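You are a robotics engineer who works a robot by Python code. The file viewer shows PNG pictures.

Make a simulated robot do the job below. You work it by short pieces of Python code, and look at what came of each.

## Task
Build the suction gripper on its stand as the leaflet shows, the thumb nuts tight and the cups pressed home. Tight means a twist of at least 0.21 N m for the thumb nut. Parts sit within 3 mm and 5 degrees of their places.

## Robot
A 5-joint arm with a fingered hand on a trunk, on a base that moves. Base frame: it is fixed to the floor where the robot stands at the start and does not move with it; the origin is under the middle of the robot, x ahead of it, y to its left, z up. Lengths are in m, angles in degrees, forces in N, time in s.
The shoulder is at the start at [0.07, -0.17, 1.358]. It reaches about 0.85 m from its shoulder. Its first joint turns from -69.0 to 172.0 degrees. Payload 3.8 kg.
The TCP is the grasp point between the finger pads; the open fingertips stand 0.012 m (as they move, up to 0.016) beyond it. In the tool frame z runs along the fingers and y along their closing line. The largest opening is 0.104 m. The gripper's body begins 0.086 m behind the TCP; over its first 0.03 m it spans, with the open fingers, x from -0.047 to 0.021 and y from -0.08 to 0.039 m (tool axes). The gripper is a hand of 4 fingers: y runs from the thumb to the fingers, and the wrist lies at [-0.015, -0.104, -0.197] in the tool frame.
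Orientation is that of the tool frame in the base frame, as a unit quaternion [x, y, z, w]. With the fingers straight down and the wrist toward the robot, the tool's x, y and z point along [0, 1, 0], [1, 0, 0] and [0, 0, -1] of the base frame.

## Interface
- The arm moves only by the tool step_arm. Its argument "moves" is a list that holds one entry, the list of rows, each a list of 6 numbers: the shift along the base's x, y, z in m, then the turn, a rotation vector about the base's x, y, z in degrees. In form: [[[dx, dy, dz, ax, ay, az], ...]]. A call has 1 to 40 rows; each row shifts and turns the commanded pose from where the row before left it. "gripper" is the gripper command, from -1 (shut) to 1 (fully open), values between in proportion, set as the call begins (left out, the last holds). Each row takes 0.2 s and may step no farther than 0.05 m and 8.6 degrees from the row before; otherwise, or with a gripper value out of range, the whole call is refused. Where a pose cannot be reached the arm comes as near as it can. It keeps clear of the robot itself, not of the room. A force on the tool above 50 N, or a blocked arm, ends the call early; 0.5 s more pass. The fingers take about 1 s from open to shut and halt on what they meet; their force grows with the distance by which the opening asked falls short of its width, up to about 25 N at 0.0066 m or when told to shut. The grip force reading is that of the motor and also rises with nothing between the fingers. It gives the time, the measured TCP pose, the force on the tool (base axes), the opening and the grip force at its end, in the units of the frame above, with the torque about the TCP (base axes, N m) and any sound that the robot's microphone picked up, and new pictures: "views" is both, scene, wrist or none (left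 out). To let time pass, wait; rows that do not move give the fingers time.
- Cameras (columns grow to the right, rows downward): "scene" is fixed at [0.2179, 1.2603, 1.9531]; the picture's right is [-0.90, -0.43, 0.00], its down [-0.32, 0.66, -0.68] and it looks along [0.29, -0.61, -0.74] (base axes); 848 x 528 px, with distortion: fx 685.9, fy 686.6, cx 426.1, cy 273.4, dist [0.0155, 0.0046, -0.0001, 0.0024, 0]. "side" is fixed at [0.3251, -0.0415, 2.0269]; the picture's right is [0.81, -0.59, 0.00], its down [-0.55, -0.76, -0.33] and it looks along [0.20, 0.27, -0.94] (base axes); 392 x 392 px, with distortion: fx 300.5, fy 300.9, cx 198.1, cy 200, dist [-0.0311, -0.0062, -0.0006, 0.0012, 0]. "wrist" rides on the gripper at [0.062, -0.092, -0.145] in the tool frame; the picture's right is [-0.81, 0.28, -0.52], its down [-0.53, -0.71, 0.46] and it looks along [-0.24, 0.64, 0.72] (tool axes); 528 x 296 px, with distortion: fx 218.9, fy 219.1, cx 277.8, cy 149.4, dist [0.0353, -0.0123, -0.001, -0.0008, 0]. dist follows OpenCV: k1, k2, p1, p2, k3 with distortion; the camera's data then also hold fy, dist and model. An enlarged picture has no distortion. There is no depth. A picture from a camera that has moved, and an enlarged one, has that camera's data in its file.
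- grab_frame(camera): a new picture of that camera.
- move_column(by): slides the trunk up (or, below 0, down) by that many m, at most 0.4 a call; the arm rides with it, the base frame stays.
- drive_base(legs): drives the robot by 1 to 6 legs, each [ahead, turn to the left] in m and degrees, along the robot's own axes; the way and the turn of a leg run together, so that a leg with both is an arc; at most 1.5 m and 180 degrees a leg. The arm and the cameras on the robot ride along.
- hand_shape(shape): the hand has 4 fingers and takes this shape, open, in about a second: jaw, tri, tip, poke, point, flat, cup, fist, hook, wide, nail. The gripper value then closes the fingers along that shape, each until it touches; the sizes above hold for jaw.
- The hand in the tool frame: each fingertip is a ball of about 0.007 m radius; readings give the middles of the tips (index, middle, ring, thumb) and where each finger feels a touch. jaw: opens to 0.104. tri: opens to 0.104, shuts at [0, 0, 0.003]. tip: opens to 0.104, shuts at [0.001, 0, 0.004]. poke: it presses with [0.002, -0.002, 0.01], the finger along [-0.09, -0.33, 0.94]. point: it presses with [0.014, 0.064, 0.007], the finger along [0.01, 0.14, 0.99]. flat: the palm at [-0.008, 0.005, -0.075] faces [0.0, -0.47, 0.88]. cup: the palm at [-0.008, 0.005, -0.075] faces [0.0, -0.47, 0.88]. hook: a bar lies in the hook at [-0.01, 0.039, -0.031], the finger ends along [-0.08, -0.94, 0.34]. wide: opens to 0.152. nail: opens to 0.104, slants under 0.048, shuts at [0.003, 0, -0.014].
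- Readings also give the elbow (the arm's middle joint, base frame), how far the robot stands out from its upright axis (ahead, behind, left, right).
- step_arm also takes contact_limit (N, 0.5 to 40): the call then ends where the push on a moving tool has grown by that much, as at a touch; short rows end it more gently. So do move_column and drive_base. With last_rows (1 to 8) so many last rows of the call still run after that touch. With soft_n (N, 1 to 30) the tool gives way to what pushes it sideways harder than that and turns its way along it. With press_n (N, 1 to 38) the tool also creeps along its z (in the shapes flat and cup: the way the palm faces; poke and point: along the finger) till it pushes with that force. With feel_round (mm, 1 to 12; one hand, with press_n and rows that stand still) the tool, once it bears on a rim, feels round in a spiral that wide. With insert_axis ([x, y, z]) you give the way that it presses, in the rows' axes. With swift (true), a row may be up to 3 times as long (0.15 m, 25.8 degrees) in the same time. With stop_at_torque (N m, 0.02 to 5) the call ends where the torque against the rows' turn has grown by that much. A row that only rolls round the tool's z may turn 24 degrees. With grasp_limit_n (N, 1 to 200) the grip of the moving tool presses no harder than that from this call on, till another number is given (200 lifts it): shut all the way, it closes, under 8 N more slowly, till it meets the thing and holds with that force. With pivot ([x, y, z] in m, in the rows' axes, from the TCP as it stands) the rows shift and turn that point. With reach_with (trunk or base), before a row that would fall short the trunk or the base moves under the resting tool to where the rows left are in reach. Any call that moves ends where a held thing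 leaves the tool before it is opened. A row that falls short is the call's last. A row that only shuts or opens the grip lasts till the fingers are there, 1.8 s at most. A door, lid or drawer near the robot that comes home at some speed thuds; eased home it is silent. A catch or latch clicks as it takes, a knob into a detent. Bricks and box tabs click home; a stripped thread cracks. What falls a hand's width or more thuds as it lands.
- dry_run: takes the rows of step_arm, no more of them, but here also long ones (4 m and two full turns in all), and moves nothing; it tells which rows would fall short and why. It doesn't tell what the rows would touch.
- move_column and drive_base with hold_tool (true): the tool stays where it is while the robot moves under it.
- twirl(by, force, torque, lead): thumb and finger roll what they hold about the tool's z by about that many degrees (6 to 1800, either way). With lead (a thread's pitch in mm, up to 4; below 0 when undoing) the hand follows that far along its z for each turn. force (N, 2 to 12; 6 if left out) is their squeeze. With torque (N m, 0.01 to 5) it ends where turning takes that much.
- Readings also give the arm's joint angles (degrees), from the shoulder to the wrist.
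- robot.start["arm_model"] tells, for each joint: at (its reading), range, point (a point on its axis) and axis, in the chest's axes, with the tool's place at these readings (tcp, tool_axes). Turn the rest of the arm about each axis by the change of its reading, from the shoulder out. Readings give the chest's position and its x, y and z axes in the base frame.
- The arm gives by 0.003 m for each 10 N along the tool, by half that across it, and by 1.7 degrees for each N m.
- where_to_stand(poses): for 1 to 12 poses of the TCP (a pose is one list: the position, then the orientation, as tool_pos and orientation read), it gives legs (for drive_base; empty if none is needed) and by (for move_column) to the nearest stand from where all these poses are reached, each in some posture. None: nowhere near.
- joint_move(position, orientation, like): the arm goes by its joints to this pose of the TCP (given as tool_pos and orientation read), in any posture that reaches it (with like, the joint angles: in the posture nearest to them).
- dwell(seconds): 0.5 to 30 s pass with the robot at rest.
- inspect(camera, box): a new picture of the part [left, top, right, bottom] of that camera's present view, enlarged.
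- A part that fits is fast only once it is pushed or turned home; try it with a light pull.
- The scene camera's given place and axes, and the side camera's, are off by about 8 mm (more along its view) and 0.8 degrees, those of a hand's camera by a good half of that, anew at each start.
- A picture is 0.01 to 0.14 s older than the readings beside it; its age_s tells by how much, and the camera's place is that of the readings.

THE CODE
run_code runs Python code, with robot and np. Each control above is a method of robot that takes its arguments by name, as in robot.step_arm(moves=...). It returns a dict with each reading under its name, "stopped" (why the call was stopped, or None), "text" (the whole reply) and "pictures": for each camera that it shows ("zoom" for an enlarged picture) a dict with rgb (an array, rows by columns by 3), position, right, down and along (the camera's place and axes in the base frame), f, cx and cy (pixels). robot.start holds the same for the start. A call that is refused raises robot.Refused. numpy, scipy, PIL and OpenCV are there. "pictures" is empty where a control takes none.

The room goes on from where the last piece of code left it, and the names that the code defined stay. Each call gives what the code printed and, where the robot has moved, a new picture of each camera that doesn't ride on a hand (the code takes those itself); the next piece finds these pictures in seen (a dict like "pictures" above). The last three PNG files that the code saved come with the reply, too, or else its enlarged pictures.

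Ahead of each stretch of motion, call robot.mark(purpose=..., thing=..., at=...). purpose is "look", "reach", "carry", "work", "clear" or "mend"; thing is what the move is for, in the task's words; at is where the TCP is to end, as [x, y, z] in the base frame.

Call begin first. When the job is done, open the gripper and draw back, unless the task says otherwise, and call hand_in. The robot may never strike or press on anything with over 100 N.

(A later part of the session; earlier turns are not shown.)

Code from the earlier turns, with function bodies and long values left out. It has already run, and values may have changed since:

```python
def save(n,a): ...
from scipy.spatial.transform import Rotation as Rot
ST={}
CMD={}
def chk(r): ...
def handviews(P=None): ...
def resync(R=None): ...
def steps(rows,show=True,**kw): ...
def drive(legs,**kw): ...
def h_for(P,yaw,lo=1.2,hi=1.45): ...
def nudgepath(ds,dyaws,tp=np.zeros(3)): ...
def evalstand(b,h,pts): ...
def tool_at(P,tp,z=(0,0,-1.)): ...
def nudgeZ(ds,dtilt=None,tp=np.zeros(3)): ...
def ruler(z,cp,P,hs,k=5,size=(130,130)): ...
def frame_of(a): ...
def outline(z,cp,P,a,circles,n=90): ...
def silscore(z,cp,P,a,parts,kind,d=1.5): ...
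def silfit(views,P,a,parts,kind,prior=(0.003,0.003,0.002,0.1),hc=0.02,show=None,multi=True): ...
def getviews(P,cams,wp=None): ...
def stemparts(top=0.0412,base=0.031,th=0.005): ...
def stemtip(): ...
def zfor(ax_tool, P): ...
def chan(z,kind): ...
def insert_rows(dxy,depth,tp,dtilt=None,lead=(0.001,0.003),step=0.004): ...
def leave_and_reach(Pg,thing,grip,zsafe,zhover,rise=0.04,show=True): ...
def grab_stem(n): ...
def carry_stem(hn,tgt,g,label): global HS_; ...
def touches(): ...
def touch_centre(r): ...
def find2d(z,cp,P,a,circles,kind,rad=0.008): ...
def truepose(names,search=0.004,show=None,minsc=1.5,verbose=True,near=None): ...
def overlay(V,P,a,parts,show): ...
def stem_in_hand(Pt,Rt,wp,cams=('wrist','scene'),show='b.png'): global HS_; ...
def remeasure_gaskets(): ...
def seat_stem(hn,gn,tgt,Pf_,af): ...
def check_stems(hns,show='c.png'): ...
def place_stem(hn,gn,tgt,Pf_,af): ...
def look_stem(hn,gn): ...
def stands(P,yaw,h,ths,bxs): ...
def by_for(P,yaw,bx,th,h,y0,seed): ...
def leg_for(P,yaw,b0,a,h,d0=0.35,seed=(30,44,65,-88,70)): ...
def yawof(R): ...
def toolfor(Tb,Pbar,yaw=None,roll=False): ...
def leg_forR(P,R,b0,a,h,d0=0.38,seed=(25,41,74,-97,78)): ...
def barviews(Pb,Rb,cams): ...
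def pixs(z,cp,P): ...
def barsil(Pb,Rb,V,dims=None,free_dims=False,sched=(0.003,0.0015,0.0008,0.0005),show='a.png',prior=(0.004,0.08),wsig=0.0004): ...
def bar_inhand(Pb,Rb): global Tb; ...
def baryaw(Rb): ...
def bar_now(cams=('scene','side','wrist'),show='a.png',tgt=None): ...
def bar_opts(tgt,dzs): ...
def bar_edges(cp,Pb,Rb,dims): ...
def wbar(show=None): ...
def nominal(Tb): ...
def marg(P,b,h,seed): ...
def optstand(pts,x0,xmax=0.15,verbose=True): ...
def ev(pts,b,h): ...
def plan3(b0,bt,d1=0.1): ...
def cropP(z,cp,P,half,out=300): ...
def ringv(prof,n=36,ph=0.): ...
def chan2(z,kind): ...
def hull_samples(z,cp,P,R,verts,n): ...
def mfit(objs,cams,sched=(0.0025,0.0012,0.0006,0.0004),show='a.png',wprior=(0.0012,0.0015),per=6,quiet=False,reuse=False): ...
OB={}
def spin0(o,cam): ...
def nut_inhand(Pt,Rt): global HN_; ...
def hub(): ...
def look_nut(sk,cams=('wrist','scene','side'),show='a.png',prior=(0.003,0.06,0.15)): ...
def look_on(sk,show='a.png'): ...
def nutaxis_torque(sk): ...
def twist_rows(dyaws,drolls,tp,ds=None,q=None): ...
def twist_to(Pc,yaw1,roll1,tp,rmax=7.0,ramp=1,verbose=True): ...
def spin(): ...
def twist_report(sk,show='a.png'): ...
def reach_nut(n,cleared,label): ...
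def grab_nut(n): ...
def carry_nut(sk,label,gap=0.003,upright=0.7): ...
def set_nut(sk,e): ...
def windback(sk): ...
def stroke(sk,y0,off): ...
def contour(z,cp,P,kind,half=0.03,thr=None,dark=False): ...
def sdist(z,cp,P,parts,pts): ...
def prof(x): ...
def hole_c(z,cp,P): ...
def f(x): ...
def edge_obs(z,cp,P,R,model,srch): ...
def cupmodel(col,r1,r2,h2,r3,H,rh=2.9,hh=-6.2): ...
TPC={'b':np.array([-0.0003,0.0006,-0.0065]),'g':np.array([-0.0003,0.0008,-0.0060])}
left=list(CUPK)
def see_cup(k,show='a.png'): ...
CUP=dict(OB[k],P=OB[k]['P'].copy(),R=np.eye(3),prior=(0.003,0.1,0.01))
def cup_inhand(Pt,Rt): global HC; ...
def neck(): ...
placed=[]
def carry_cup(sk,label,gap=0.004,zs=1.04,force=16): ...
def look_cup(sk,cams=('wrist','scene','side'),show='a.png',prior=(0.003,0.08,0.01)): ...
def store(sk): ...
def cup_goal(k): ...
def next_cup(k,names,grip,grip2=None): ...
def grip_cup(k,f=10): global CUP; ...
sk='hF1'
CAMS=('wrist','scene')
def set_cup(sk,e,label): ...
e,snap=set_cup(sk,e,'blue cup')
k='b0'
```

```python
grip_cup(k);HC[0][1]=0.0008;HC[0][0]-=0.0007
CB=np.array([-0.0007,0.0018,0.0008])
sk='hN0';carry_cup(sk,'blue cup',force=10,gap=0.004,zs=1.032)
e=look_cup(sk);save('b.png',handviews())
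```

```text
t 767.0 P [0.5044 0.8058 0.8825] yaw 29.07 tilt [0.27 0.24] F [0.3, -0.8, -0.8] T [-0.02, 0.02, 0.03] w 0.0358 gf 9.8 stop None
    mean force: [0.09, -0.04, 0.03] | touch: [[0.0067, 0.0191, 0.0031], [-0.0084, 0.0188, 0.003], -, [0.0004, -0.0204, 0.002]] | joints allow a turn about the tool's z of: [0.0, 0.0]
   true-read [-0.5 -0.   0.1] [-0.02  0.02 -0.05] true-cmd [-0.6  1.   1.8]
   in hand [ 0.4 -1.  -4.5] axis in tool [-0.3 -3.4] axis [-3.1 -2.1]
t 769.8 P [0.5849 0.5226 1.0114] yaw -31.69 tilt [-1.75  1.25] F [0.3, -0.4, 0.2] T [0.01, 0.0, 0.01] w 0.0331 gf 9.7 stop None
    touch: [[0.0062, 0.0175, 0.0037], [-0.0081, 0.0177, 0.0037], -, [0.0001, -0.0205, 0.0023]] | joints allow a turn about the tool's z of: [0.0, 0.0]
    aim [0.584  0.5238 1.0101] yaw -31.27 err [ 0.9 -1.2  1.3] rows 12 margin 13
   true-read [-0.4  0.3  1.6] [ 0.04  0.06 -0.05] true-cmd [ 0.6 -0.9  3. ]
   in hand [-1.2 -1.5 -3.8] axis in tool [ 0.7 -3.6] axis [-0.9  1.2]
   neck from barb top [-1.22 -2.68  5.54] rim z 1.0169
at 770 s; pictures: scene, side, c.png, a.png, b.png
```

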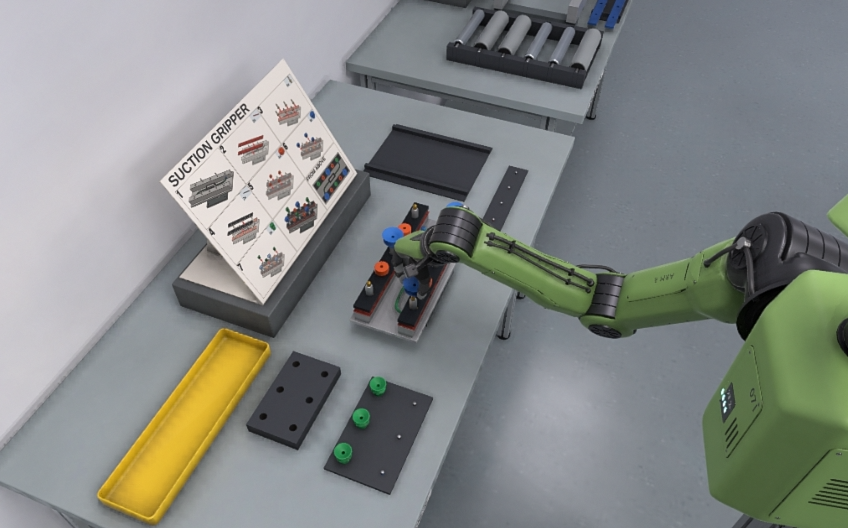

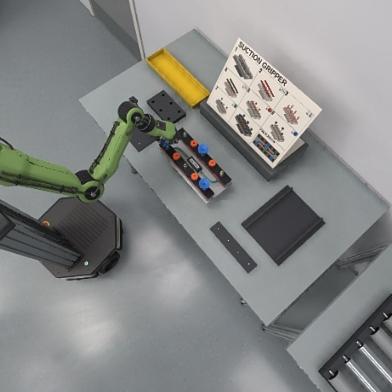

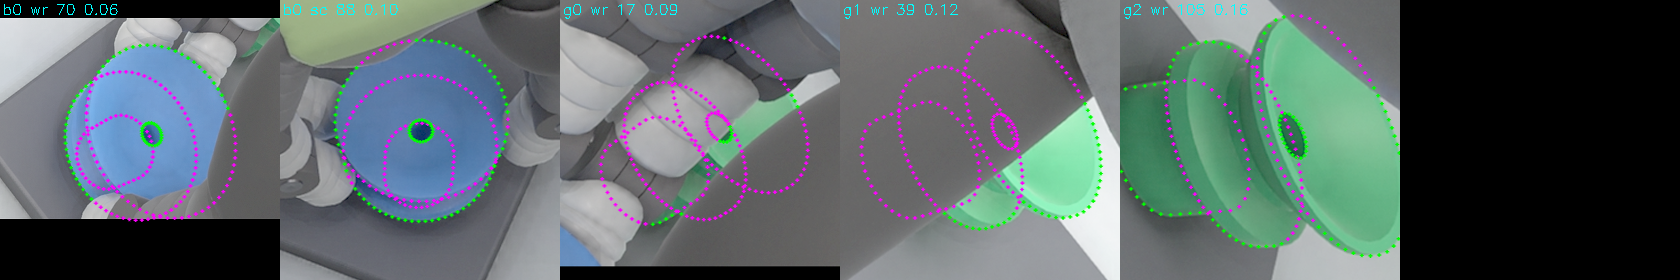

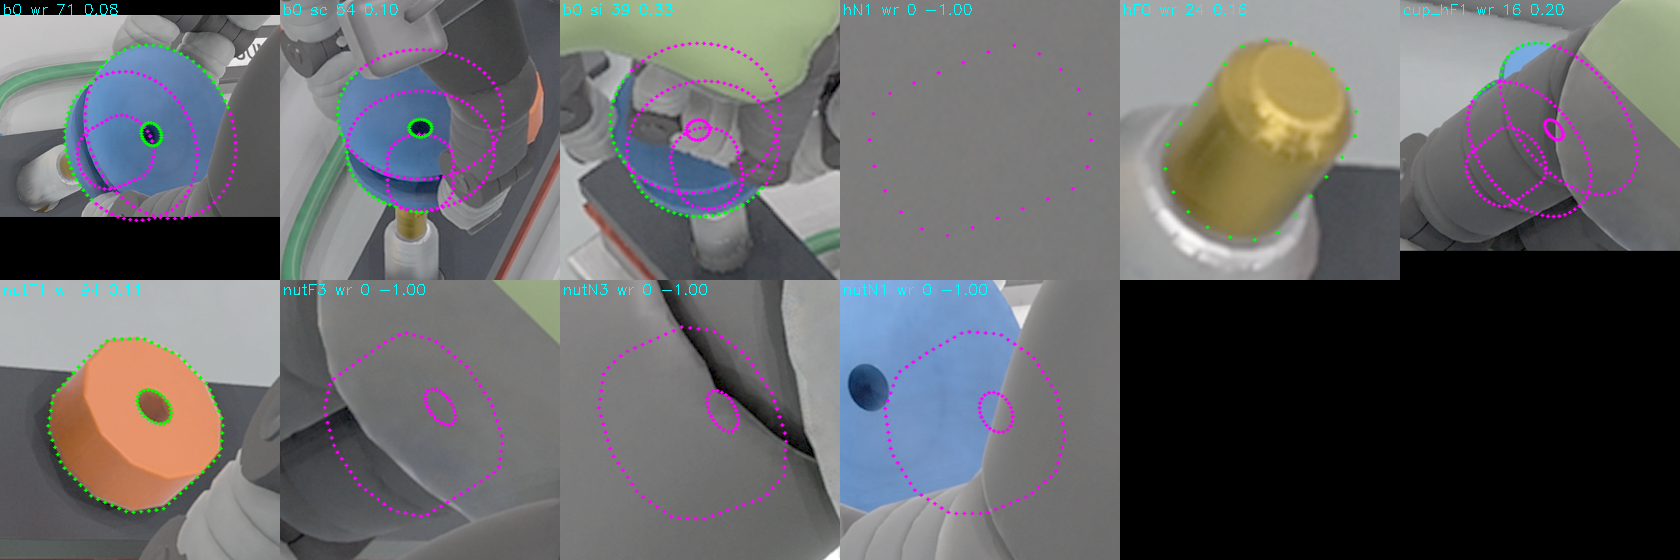

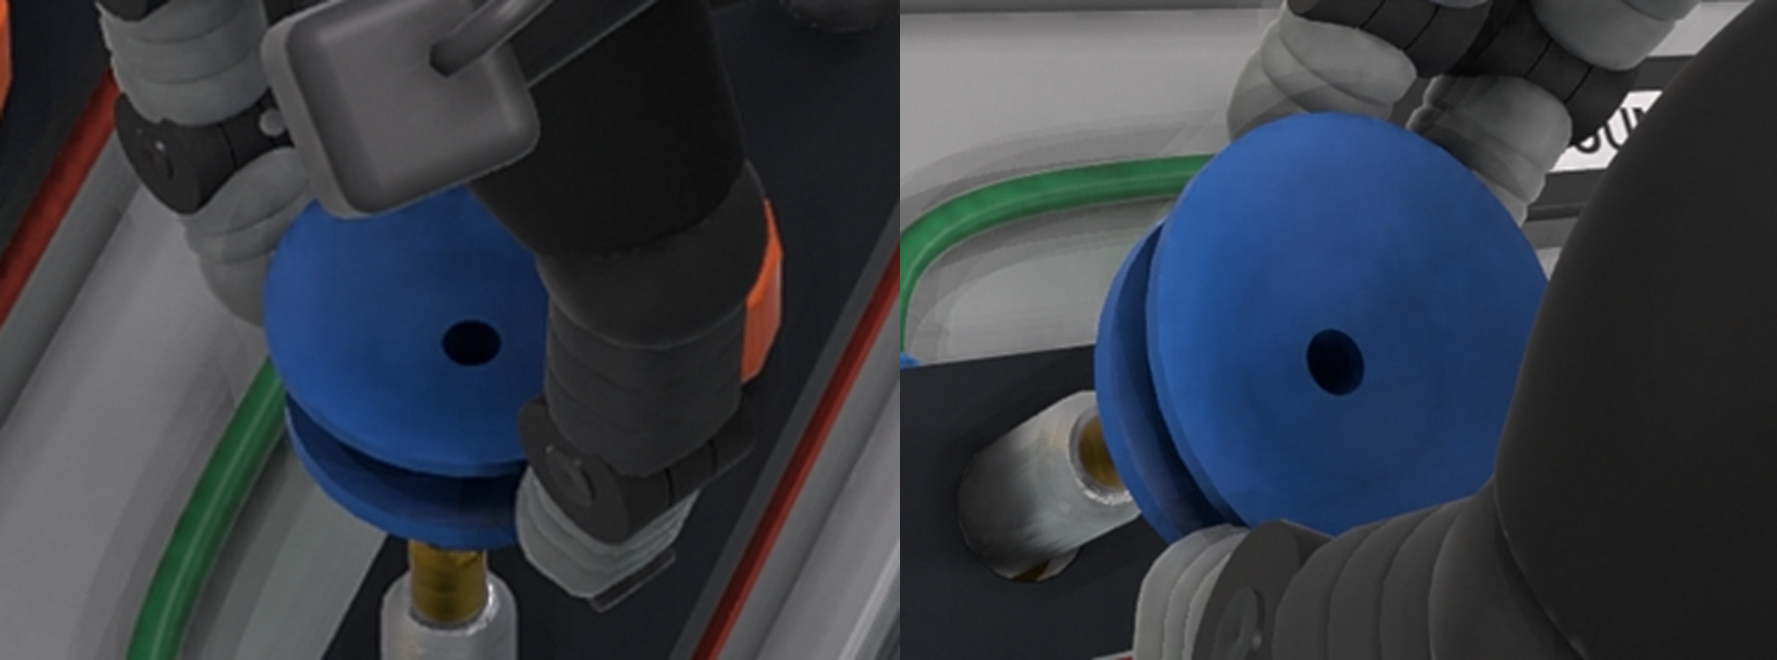

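```python
def set_cup(sk,e,label):
    for i in range(3):
        if np.linalg.norm(e[:2])<0.0012:break
        d=-e*[1,1,0]*0.8;dt=np.cross(CUP['R'][:,2],[0,0,1.])*0.6;d[2]=np.clip(0.0028-e[2],-0.003,0.002)
        chk(steps(nudgeZ([d*0.6,d],dt,neck())));e=look_cup(sk,cams=CAMS)
    if np.linalg.norm(e[:2])>0.0014:return e,False
    d=-e*[1,1,0];zs=np.linspace(0,e[2]+0.009,7)[1:]
    r=steps(nudgeZ([d+[0,0,-z] for z in zs],None,neck()),contact_limit=4);snap='snap' in r['text']
    e=look_cup(sk,cams=CAMS)
    if e[2]>-0.004:return e,False
    robot.mark(purpose='work',thing=label,at=(CMD['P']-[0,0,0.004]).tolist())
    d=(OB[sk]['P']-CUP['P'])*[1,1,0]*0.8;dep=CUP['P'][2]-1.001+0.005;n=6
    r=steps(nudgeZ([d*min(1,(i+1)/2)+[0,0,-dep*(i+1)/n] for i in range(n)]),contact_limit=12);snap|='snap' in r['text']
    e=look_cup(sk,cams=CAMS);print('   snap',snap);return e,snap
e,snap=set_cup(sk,e,'blue cup');save('b.png',handviews())
```

```text
t 770.6 P [0.587  0.5243 1.009 ] yaw -32.10 tilt [-2.63  1.68] F [-0.4, -0.1, -0.2] T [-0.05, 0.0, 0.03] w 0.0331 gf 10.2 stop None
    touch: [[0.006, 0.0175, 0.0036], [-0.0074, 0.0186, 0.0027], -, [-0.0007, -0.0198, 0.002]] | joints allow a turn about the tool's z of: [0.0, 0.0]
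   true-read [-2.   0.9 -0.4] [ 0.03  0.05 -0.04] true-cmd [-0.2 -0.4  1.3]
   in hand [-1.8  0.7 -4.3] axis in tool [ 0.9 -4.4] axis [-0.6  1.4]
   neck from barb top [ 0.75 -2.19  1.41] rim z 1.0128
t 771.4 P [0.5853 0.5261 1.0086] yaw -34.02 tilt [-2.78  2.8 ] F [0.2, -0.4, 0.0] T [-0.01, 0.01, -0.01] w 0.0331 gf 10.3 stop None
    touch: [[0.0055, 0.0187, 0.0037], [-0.0081, 0.0184, 0.0031], -, [0.0005, -0.0193, 0.002]] | joints allow a turn about the tool's z of: [0.0, 0.0]
   true-read [ 0.8  1.6 -0.4] [ 0.04  0.06 -0.05] true-cmd [ 1.3  0.6 -0.5]
   in hand [-3.5 -0.7 -5.2] axis in tool [ 0.8 -4.8] axis [-0.6  0.5]
   neck from barb top [-0.27 -0.04  2.08] rim z 1.0135
t 773.3 P [0.5871 0.525  1.0025] yaw -33.52 tilt [-2.69  2.59] F [1.6, 0.0, 1.1] T [0.03, -0.04, 0.05] w 0.0278 gf 9.8 stop stopped in row 6: the force on the tool changed by as much as was asked; the commanded pose now lies on the row's line, as far along as the tool got
    touch: [[0.0083, 0.0167, 0.0038], [-0.0077, 0.0193, 0.0025], -, [0.0004, -0.019, 0.0019]] | joints allow a turn about the tool's z of: [0.0, 0.0] | stopped in row 6: the force on the tool changed by as much as was asked; the commanded pose now lies on the row's line, as far along as the tool got
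   true-read [-0.6  0.6 -0.8] [ 0.05  0.07 -0.04] true-cmd [ 0.9 -0.6  0. ]
   in hand [-3.2  0.3 -6.1] axis in tool [ 0.7 -2.8] axis [ 0.8 -0.5]
   neck from barb top [ 0.48 -1.9  -3.65] rim z 1.0077
at 773 s; pictures: scene, side, a.png, b.png
```

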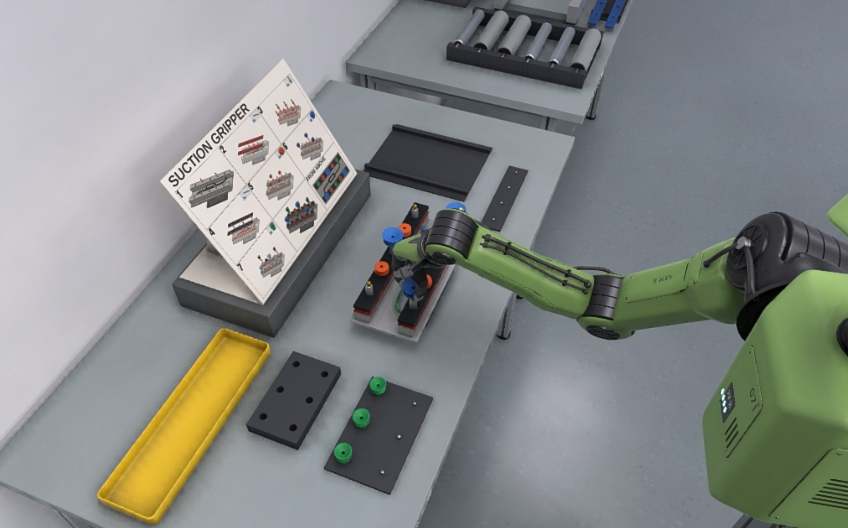

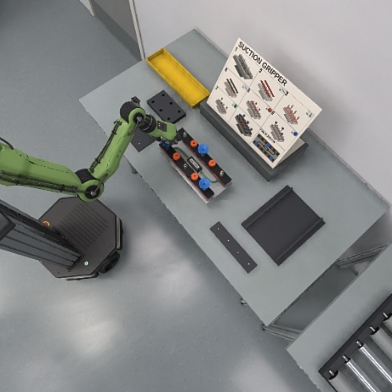

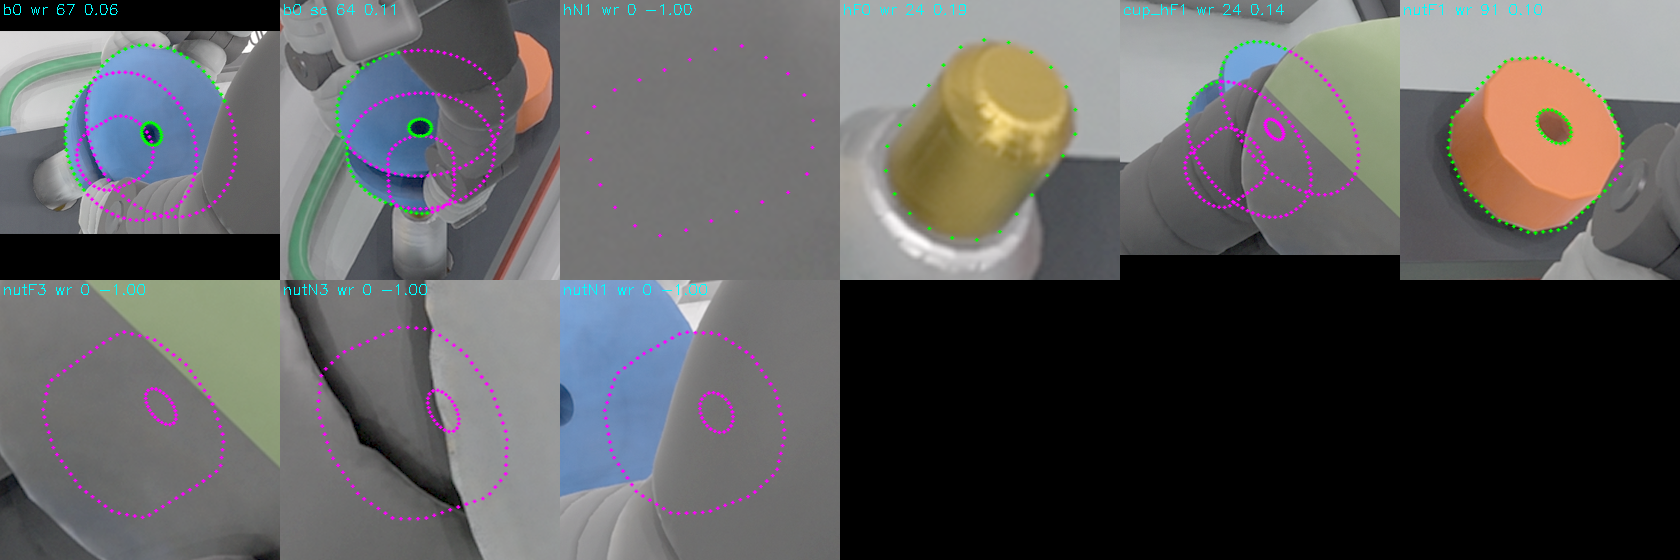

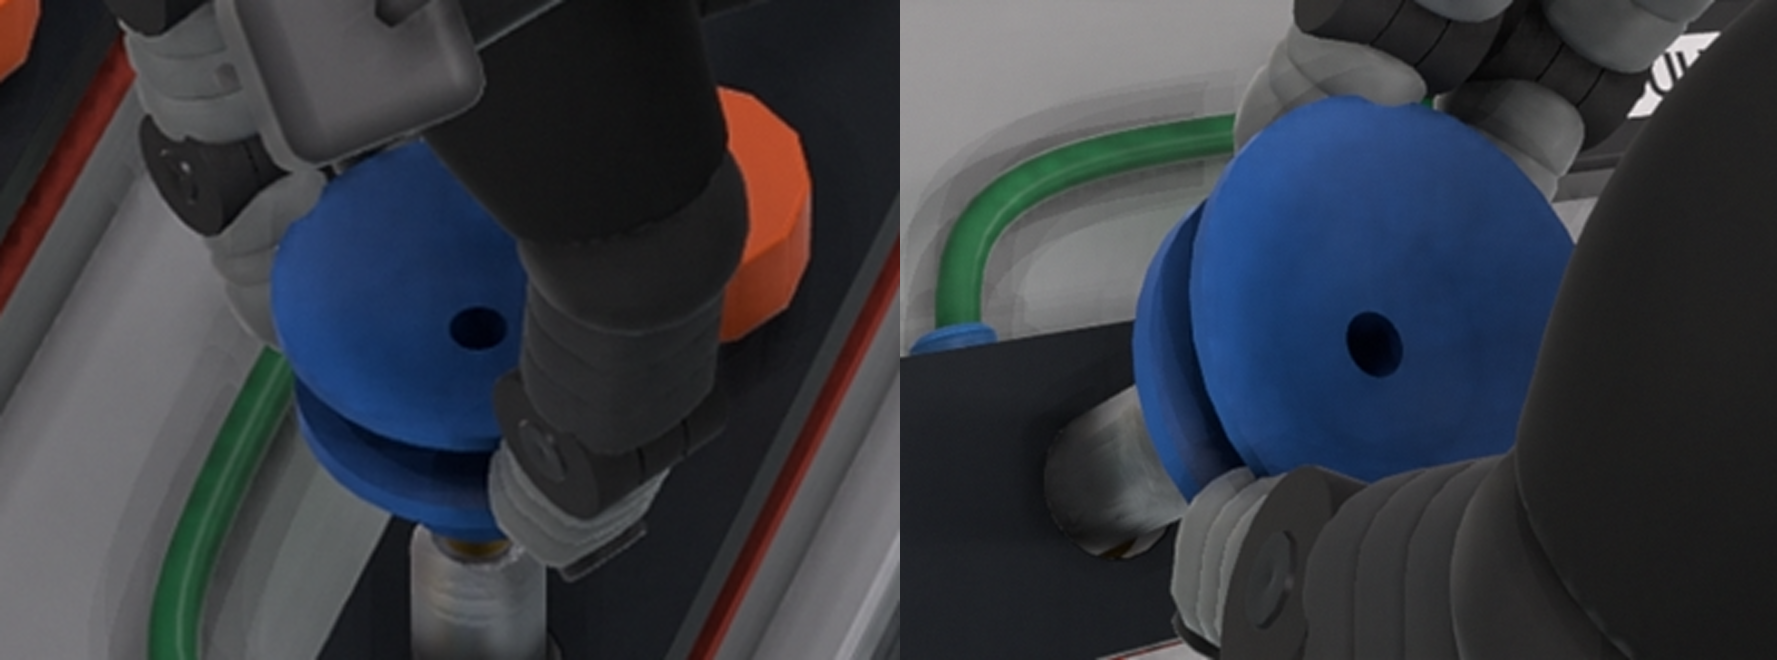

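```python
robot.mark(purpose='work',thing='blue cup',at=(CMD['P']-[0,0,0.009]).tolist())
d=(OB[sk]['P']-CUP['P'])*[1,1,0];dep=CUP['P'][2]-1.001+0.005;n=8
r=steps(nudgeZ([d*min(1,(i+1)/2)+[0,0,-dep*(i+0.3)/(n-0.7)] for i in range(n)]),contact_limit=10);print('snap' in r['text'])
e=look_cup(sk,cams=CAMS);save('b.png',handviews())
```

```text
t 775.2 P [0.5864 0.5263 0.9926] yaw -32.28 tilt [-2.72  2.56] F [3.3, -0.5, 3.5] T [-0.06, -0.09, 0.03] w 0.0283 gf 10.2 stop None
    touch: [[0.0078, 0.0167, 0.0039], [-0.0078, 0.0194, 0.003], -, [-0.0009, -0.017, 0.0024]] | joints allow a turn about the tool's z of: [0.0, 0.0] | heard: snap
True
   true-read [-1.9  0.3  0. ] [ 0.02  0.02 -0.07] true-cmd [-0.2 -1.8  2.7]
   in hand [-2.1  1.2 -7.1] axis in tool [ 1.7 -4.6] axis [-0.3  1.3]
   neck from barb top [  0.43  -1.54 -11.76] rim z 0.9996
at 775 s; pictures: scene, side, a.png, b.png
```

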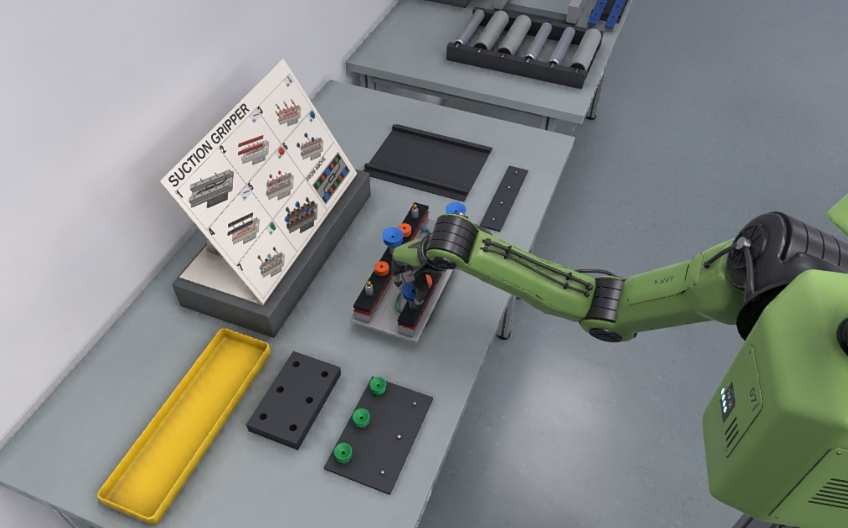

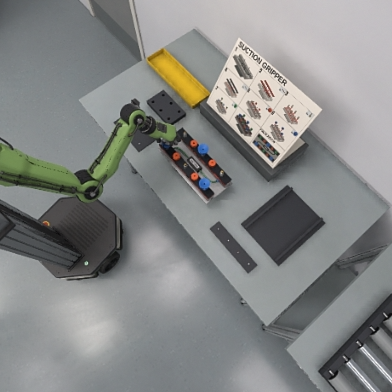

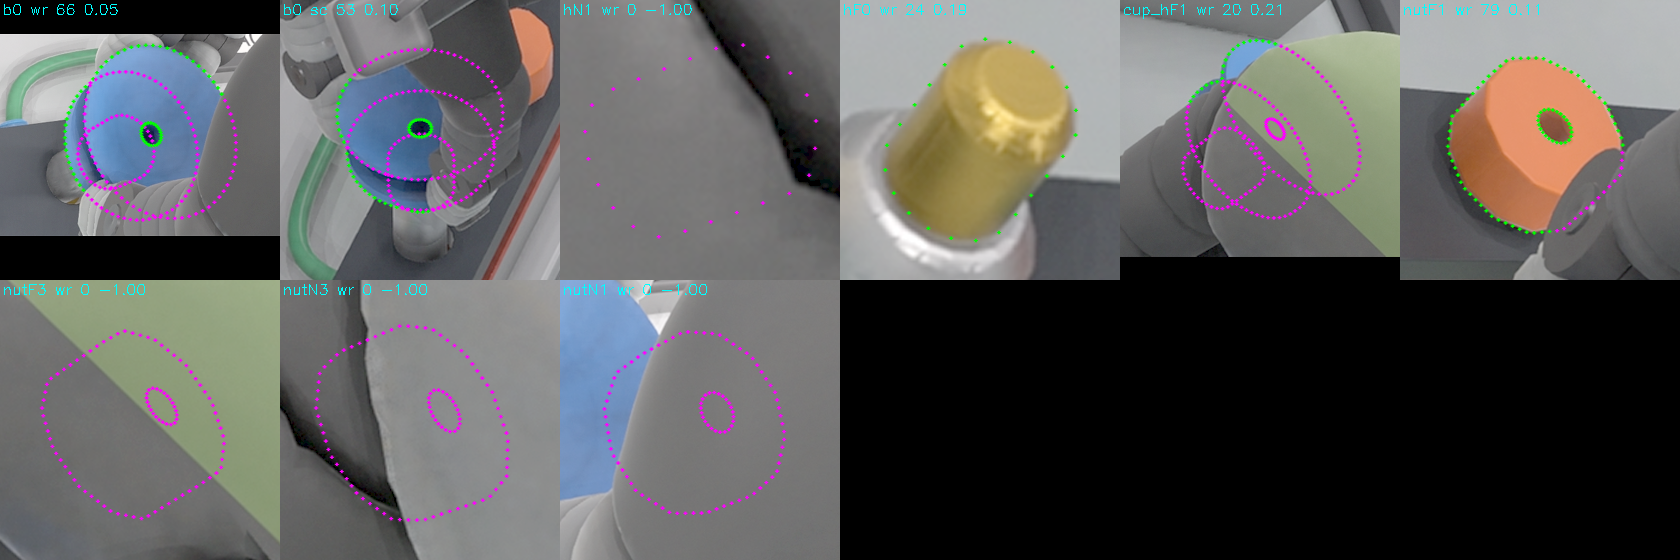

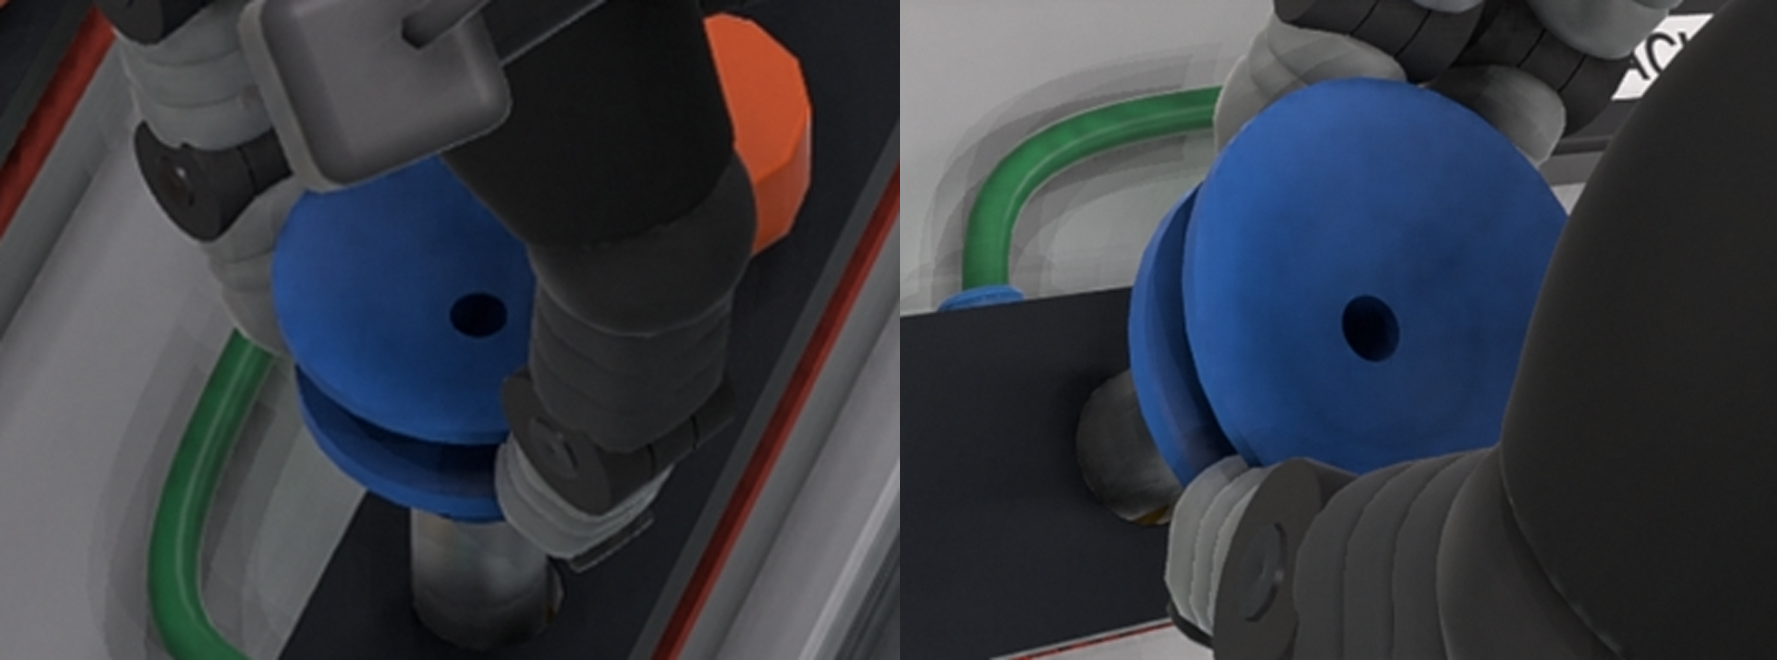

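```python
store(sk);CBc=np.array([0.,0.0013,0.0003]);TPC['g']=np.array([0.0006,0.0008,-0.005])
k='g2';d=next_cup(k,('blue cup','green cup'),0.058);save('b.png',handviews())
def remeasure(show='c.png',cams=('scene','side')):
    tmp=[dict(OB['cup_'+s],P=OB['cup_'+s]['P'].copy(),R=np.eye(3),prior=(0.003,0.05,0.01)) for s in placed]
    mfit(tmp,cams,show=show)
    for s,t in zip(placed,tmp):
        print(s,t['model'],'rim - barb',((t['P']-OB[s]['P'])*1e3).round(1),'axis',np.degrees(t['R'][:2,2]).round(1))
    return tmp
tmp=remeasure()
```

```text
t 777.6 P [0.5869 0.5259 0.9929] yaw -32.29 tilt [-2.76  2.4 ] F [0.1, -0.1, -0.5] T [-0.04, -0.02, -0.04] w 0.0568 gf 0.1 stop None
    mean force: [0.29, 0.27, 0.19] | joints allow a turn about the tool's z of: [0.0, 0.0]
t 779.9 P [0.5861 0.6674 0.8821] yaw 3.40 tilt [-0.08  0.08] F [-0.5, -0.7, 0.3] T [-0.01, 0.02, -0.01] w 0.0585 gf 0.0 stop None
    joints allow a turn about the tool's z of: [0.0, 0.0]
    aim [0.5856 0.6665 0.8807] yaw 3.76 err [0.5 0.9 1.4] rows 9 margin 13
[]
   true-read [-0.1  0.6 -0.1] [-0.    0.01 -0.06] true-cmd [0.4 1.5 1.3]
   rim in tool [ 0.4  0.4 -4. ] needed shift [-0.4 -0.2 -1. ]
hN2 cupb rim - barb [-0.3 -0.1 18.7] axis [0.  0.9]
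hF1 cupb rim - barb [ 0.  -0.1 18.7] axis [-0.3  0.8]
hN0 cupb rim - barb [-0.  -0.1 18.8] axis [-1.1  0.9]
at 780 s; pictures: scene, side, a.png, b.png, c.png
```

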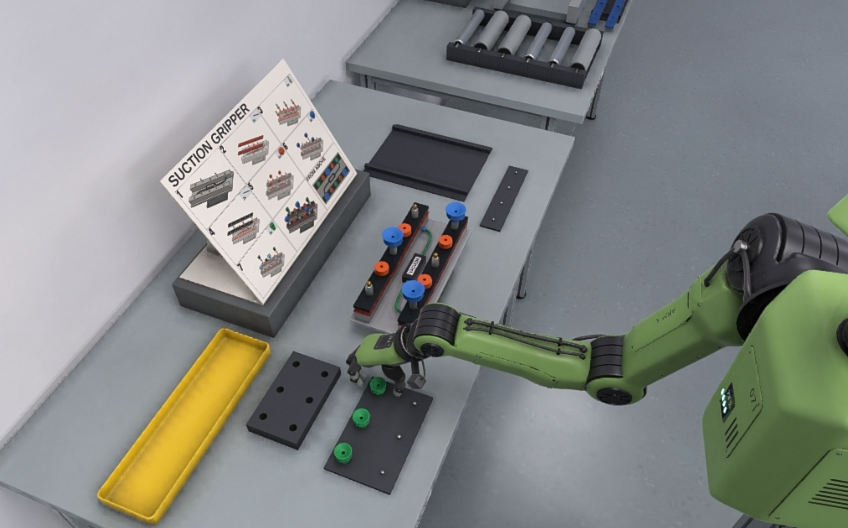

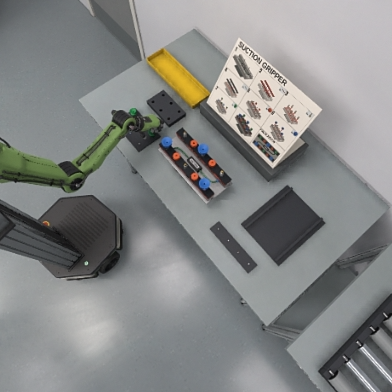

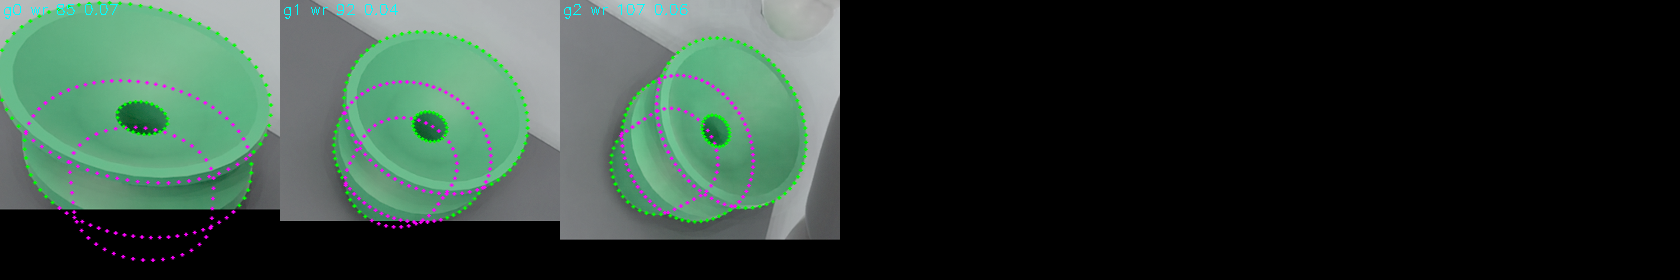

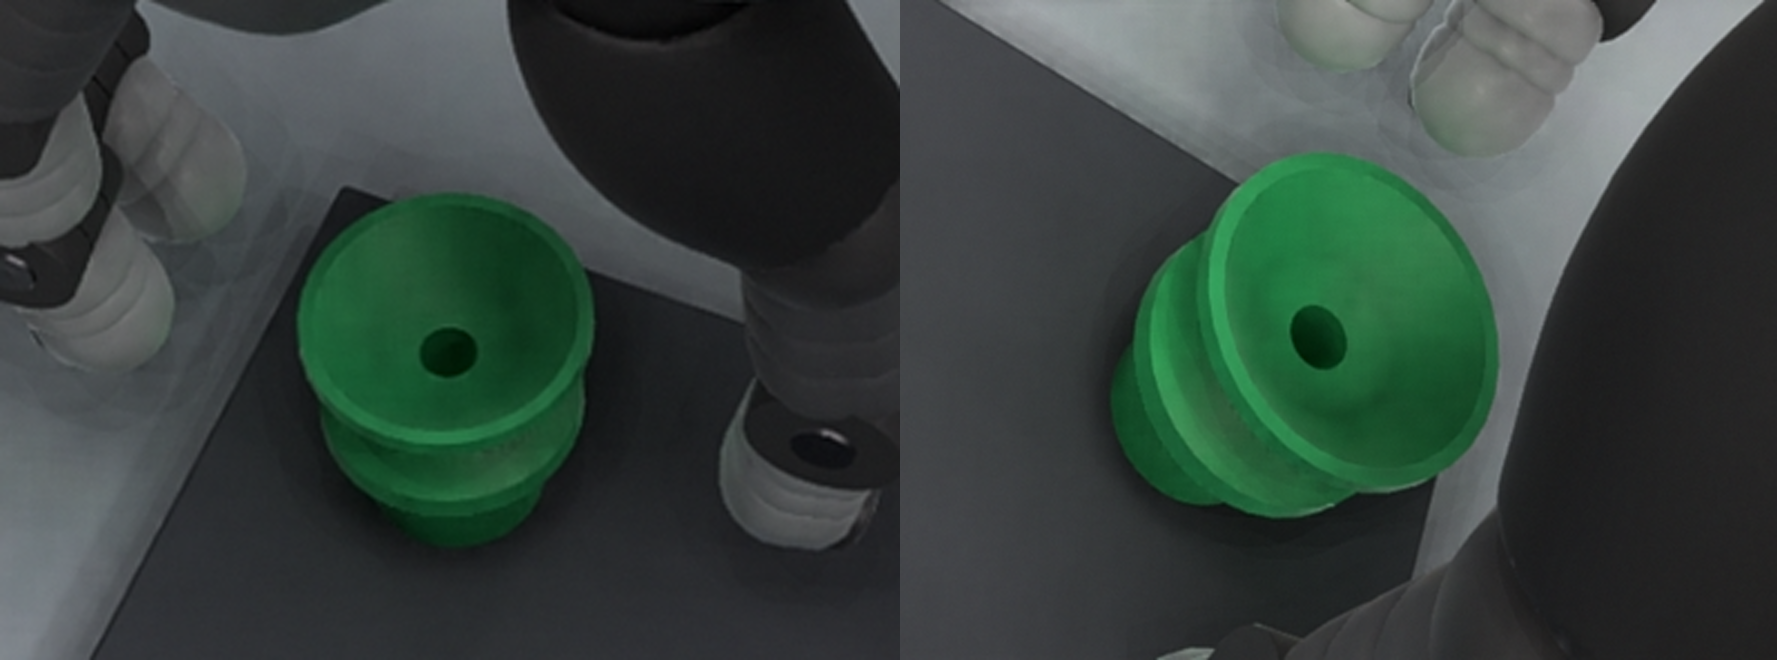

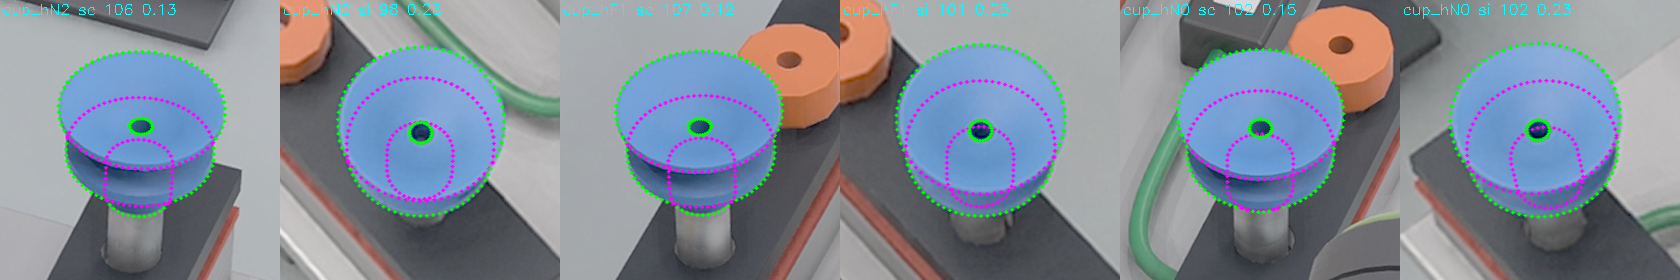

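```python
for s,t in zip(placed,tmp):OB['cup_'+s].update(P=t['P'].copy(),R=Rot.from_rotvec(Rot.from_matrix(t['R']).as_rotvec()*0.4).as_matrix())
grip_cup(k);HC[0][0]-=0.0007;CH=0.0285
CB=np.array([-0.0003,0.0015,0.0012])
sk='hF2';carry_cup(sk,'green cup',force=10,gap=0.004,zs=1.052)
e=look_cup(sk);save('b.png',handviews())
```

```text
t 781.8 P [0.5863 0.6672 0.8821] yaw 3.40 tilt [-0.25  0.07] F [0.1, 0.6, 0.4] T [0.02, 0.0, 0.04] w 0.02 gf 7.2 stop None
    mean force: [0.17, 0.1, 0.1] | touch: [[0.006, 0.0138, 0.0039], [-0.0057, 0.0133, 0.0035], -, [-0.0007, -0.0148, 0.0028]] | joints allow a turn about the tool's z of: [0.0, 0.0]
   true-read [0.  0.9 0.2] [ 0.    0.01 -0.07] true-cmd [0.7 1.6 1.6]
   in hand [-0.4 -1.  -3.8] axis in tool [ 1.3 -1.4] axis [-1.2  1.2]
t 785.4 P [0.6919 0.2998 1.0094] yaw -52.90 tilt [0.36 1.45] F [-0.8, -0.9, -1.4] T [-0.03, 0.04, -0.01] w 0.0214 gf 10.4 stop None
    touch: [[0.0056, 0.0124, 0.0028], [-0.0072, 0.0133, 0.0032], -, [-0.0003, -0.0141, 0.0028]] | joints allow a turn about the tool's z of: [0.0, 0.0]
    aim [0.6924 0.2998 1.0095] yaw -52.84 err [-0.5 -0.  -0.1] rows 16 margin 19
   true-read [-0.4  1.7  0.3] [-0.01 -0.02 -0.05] true-cmd [-1.   1.6  0.2]
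   in hand [-1.9  0.9 -3.9] axis in tool [ 1.3 -2.3] axis [-0.8  1.2]
   neck from barb top [ 0.28 -2.19  2.97] rim z 1.0135
at 785 s; pictures: scene, side, c.png, a.png, b.png
```

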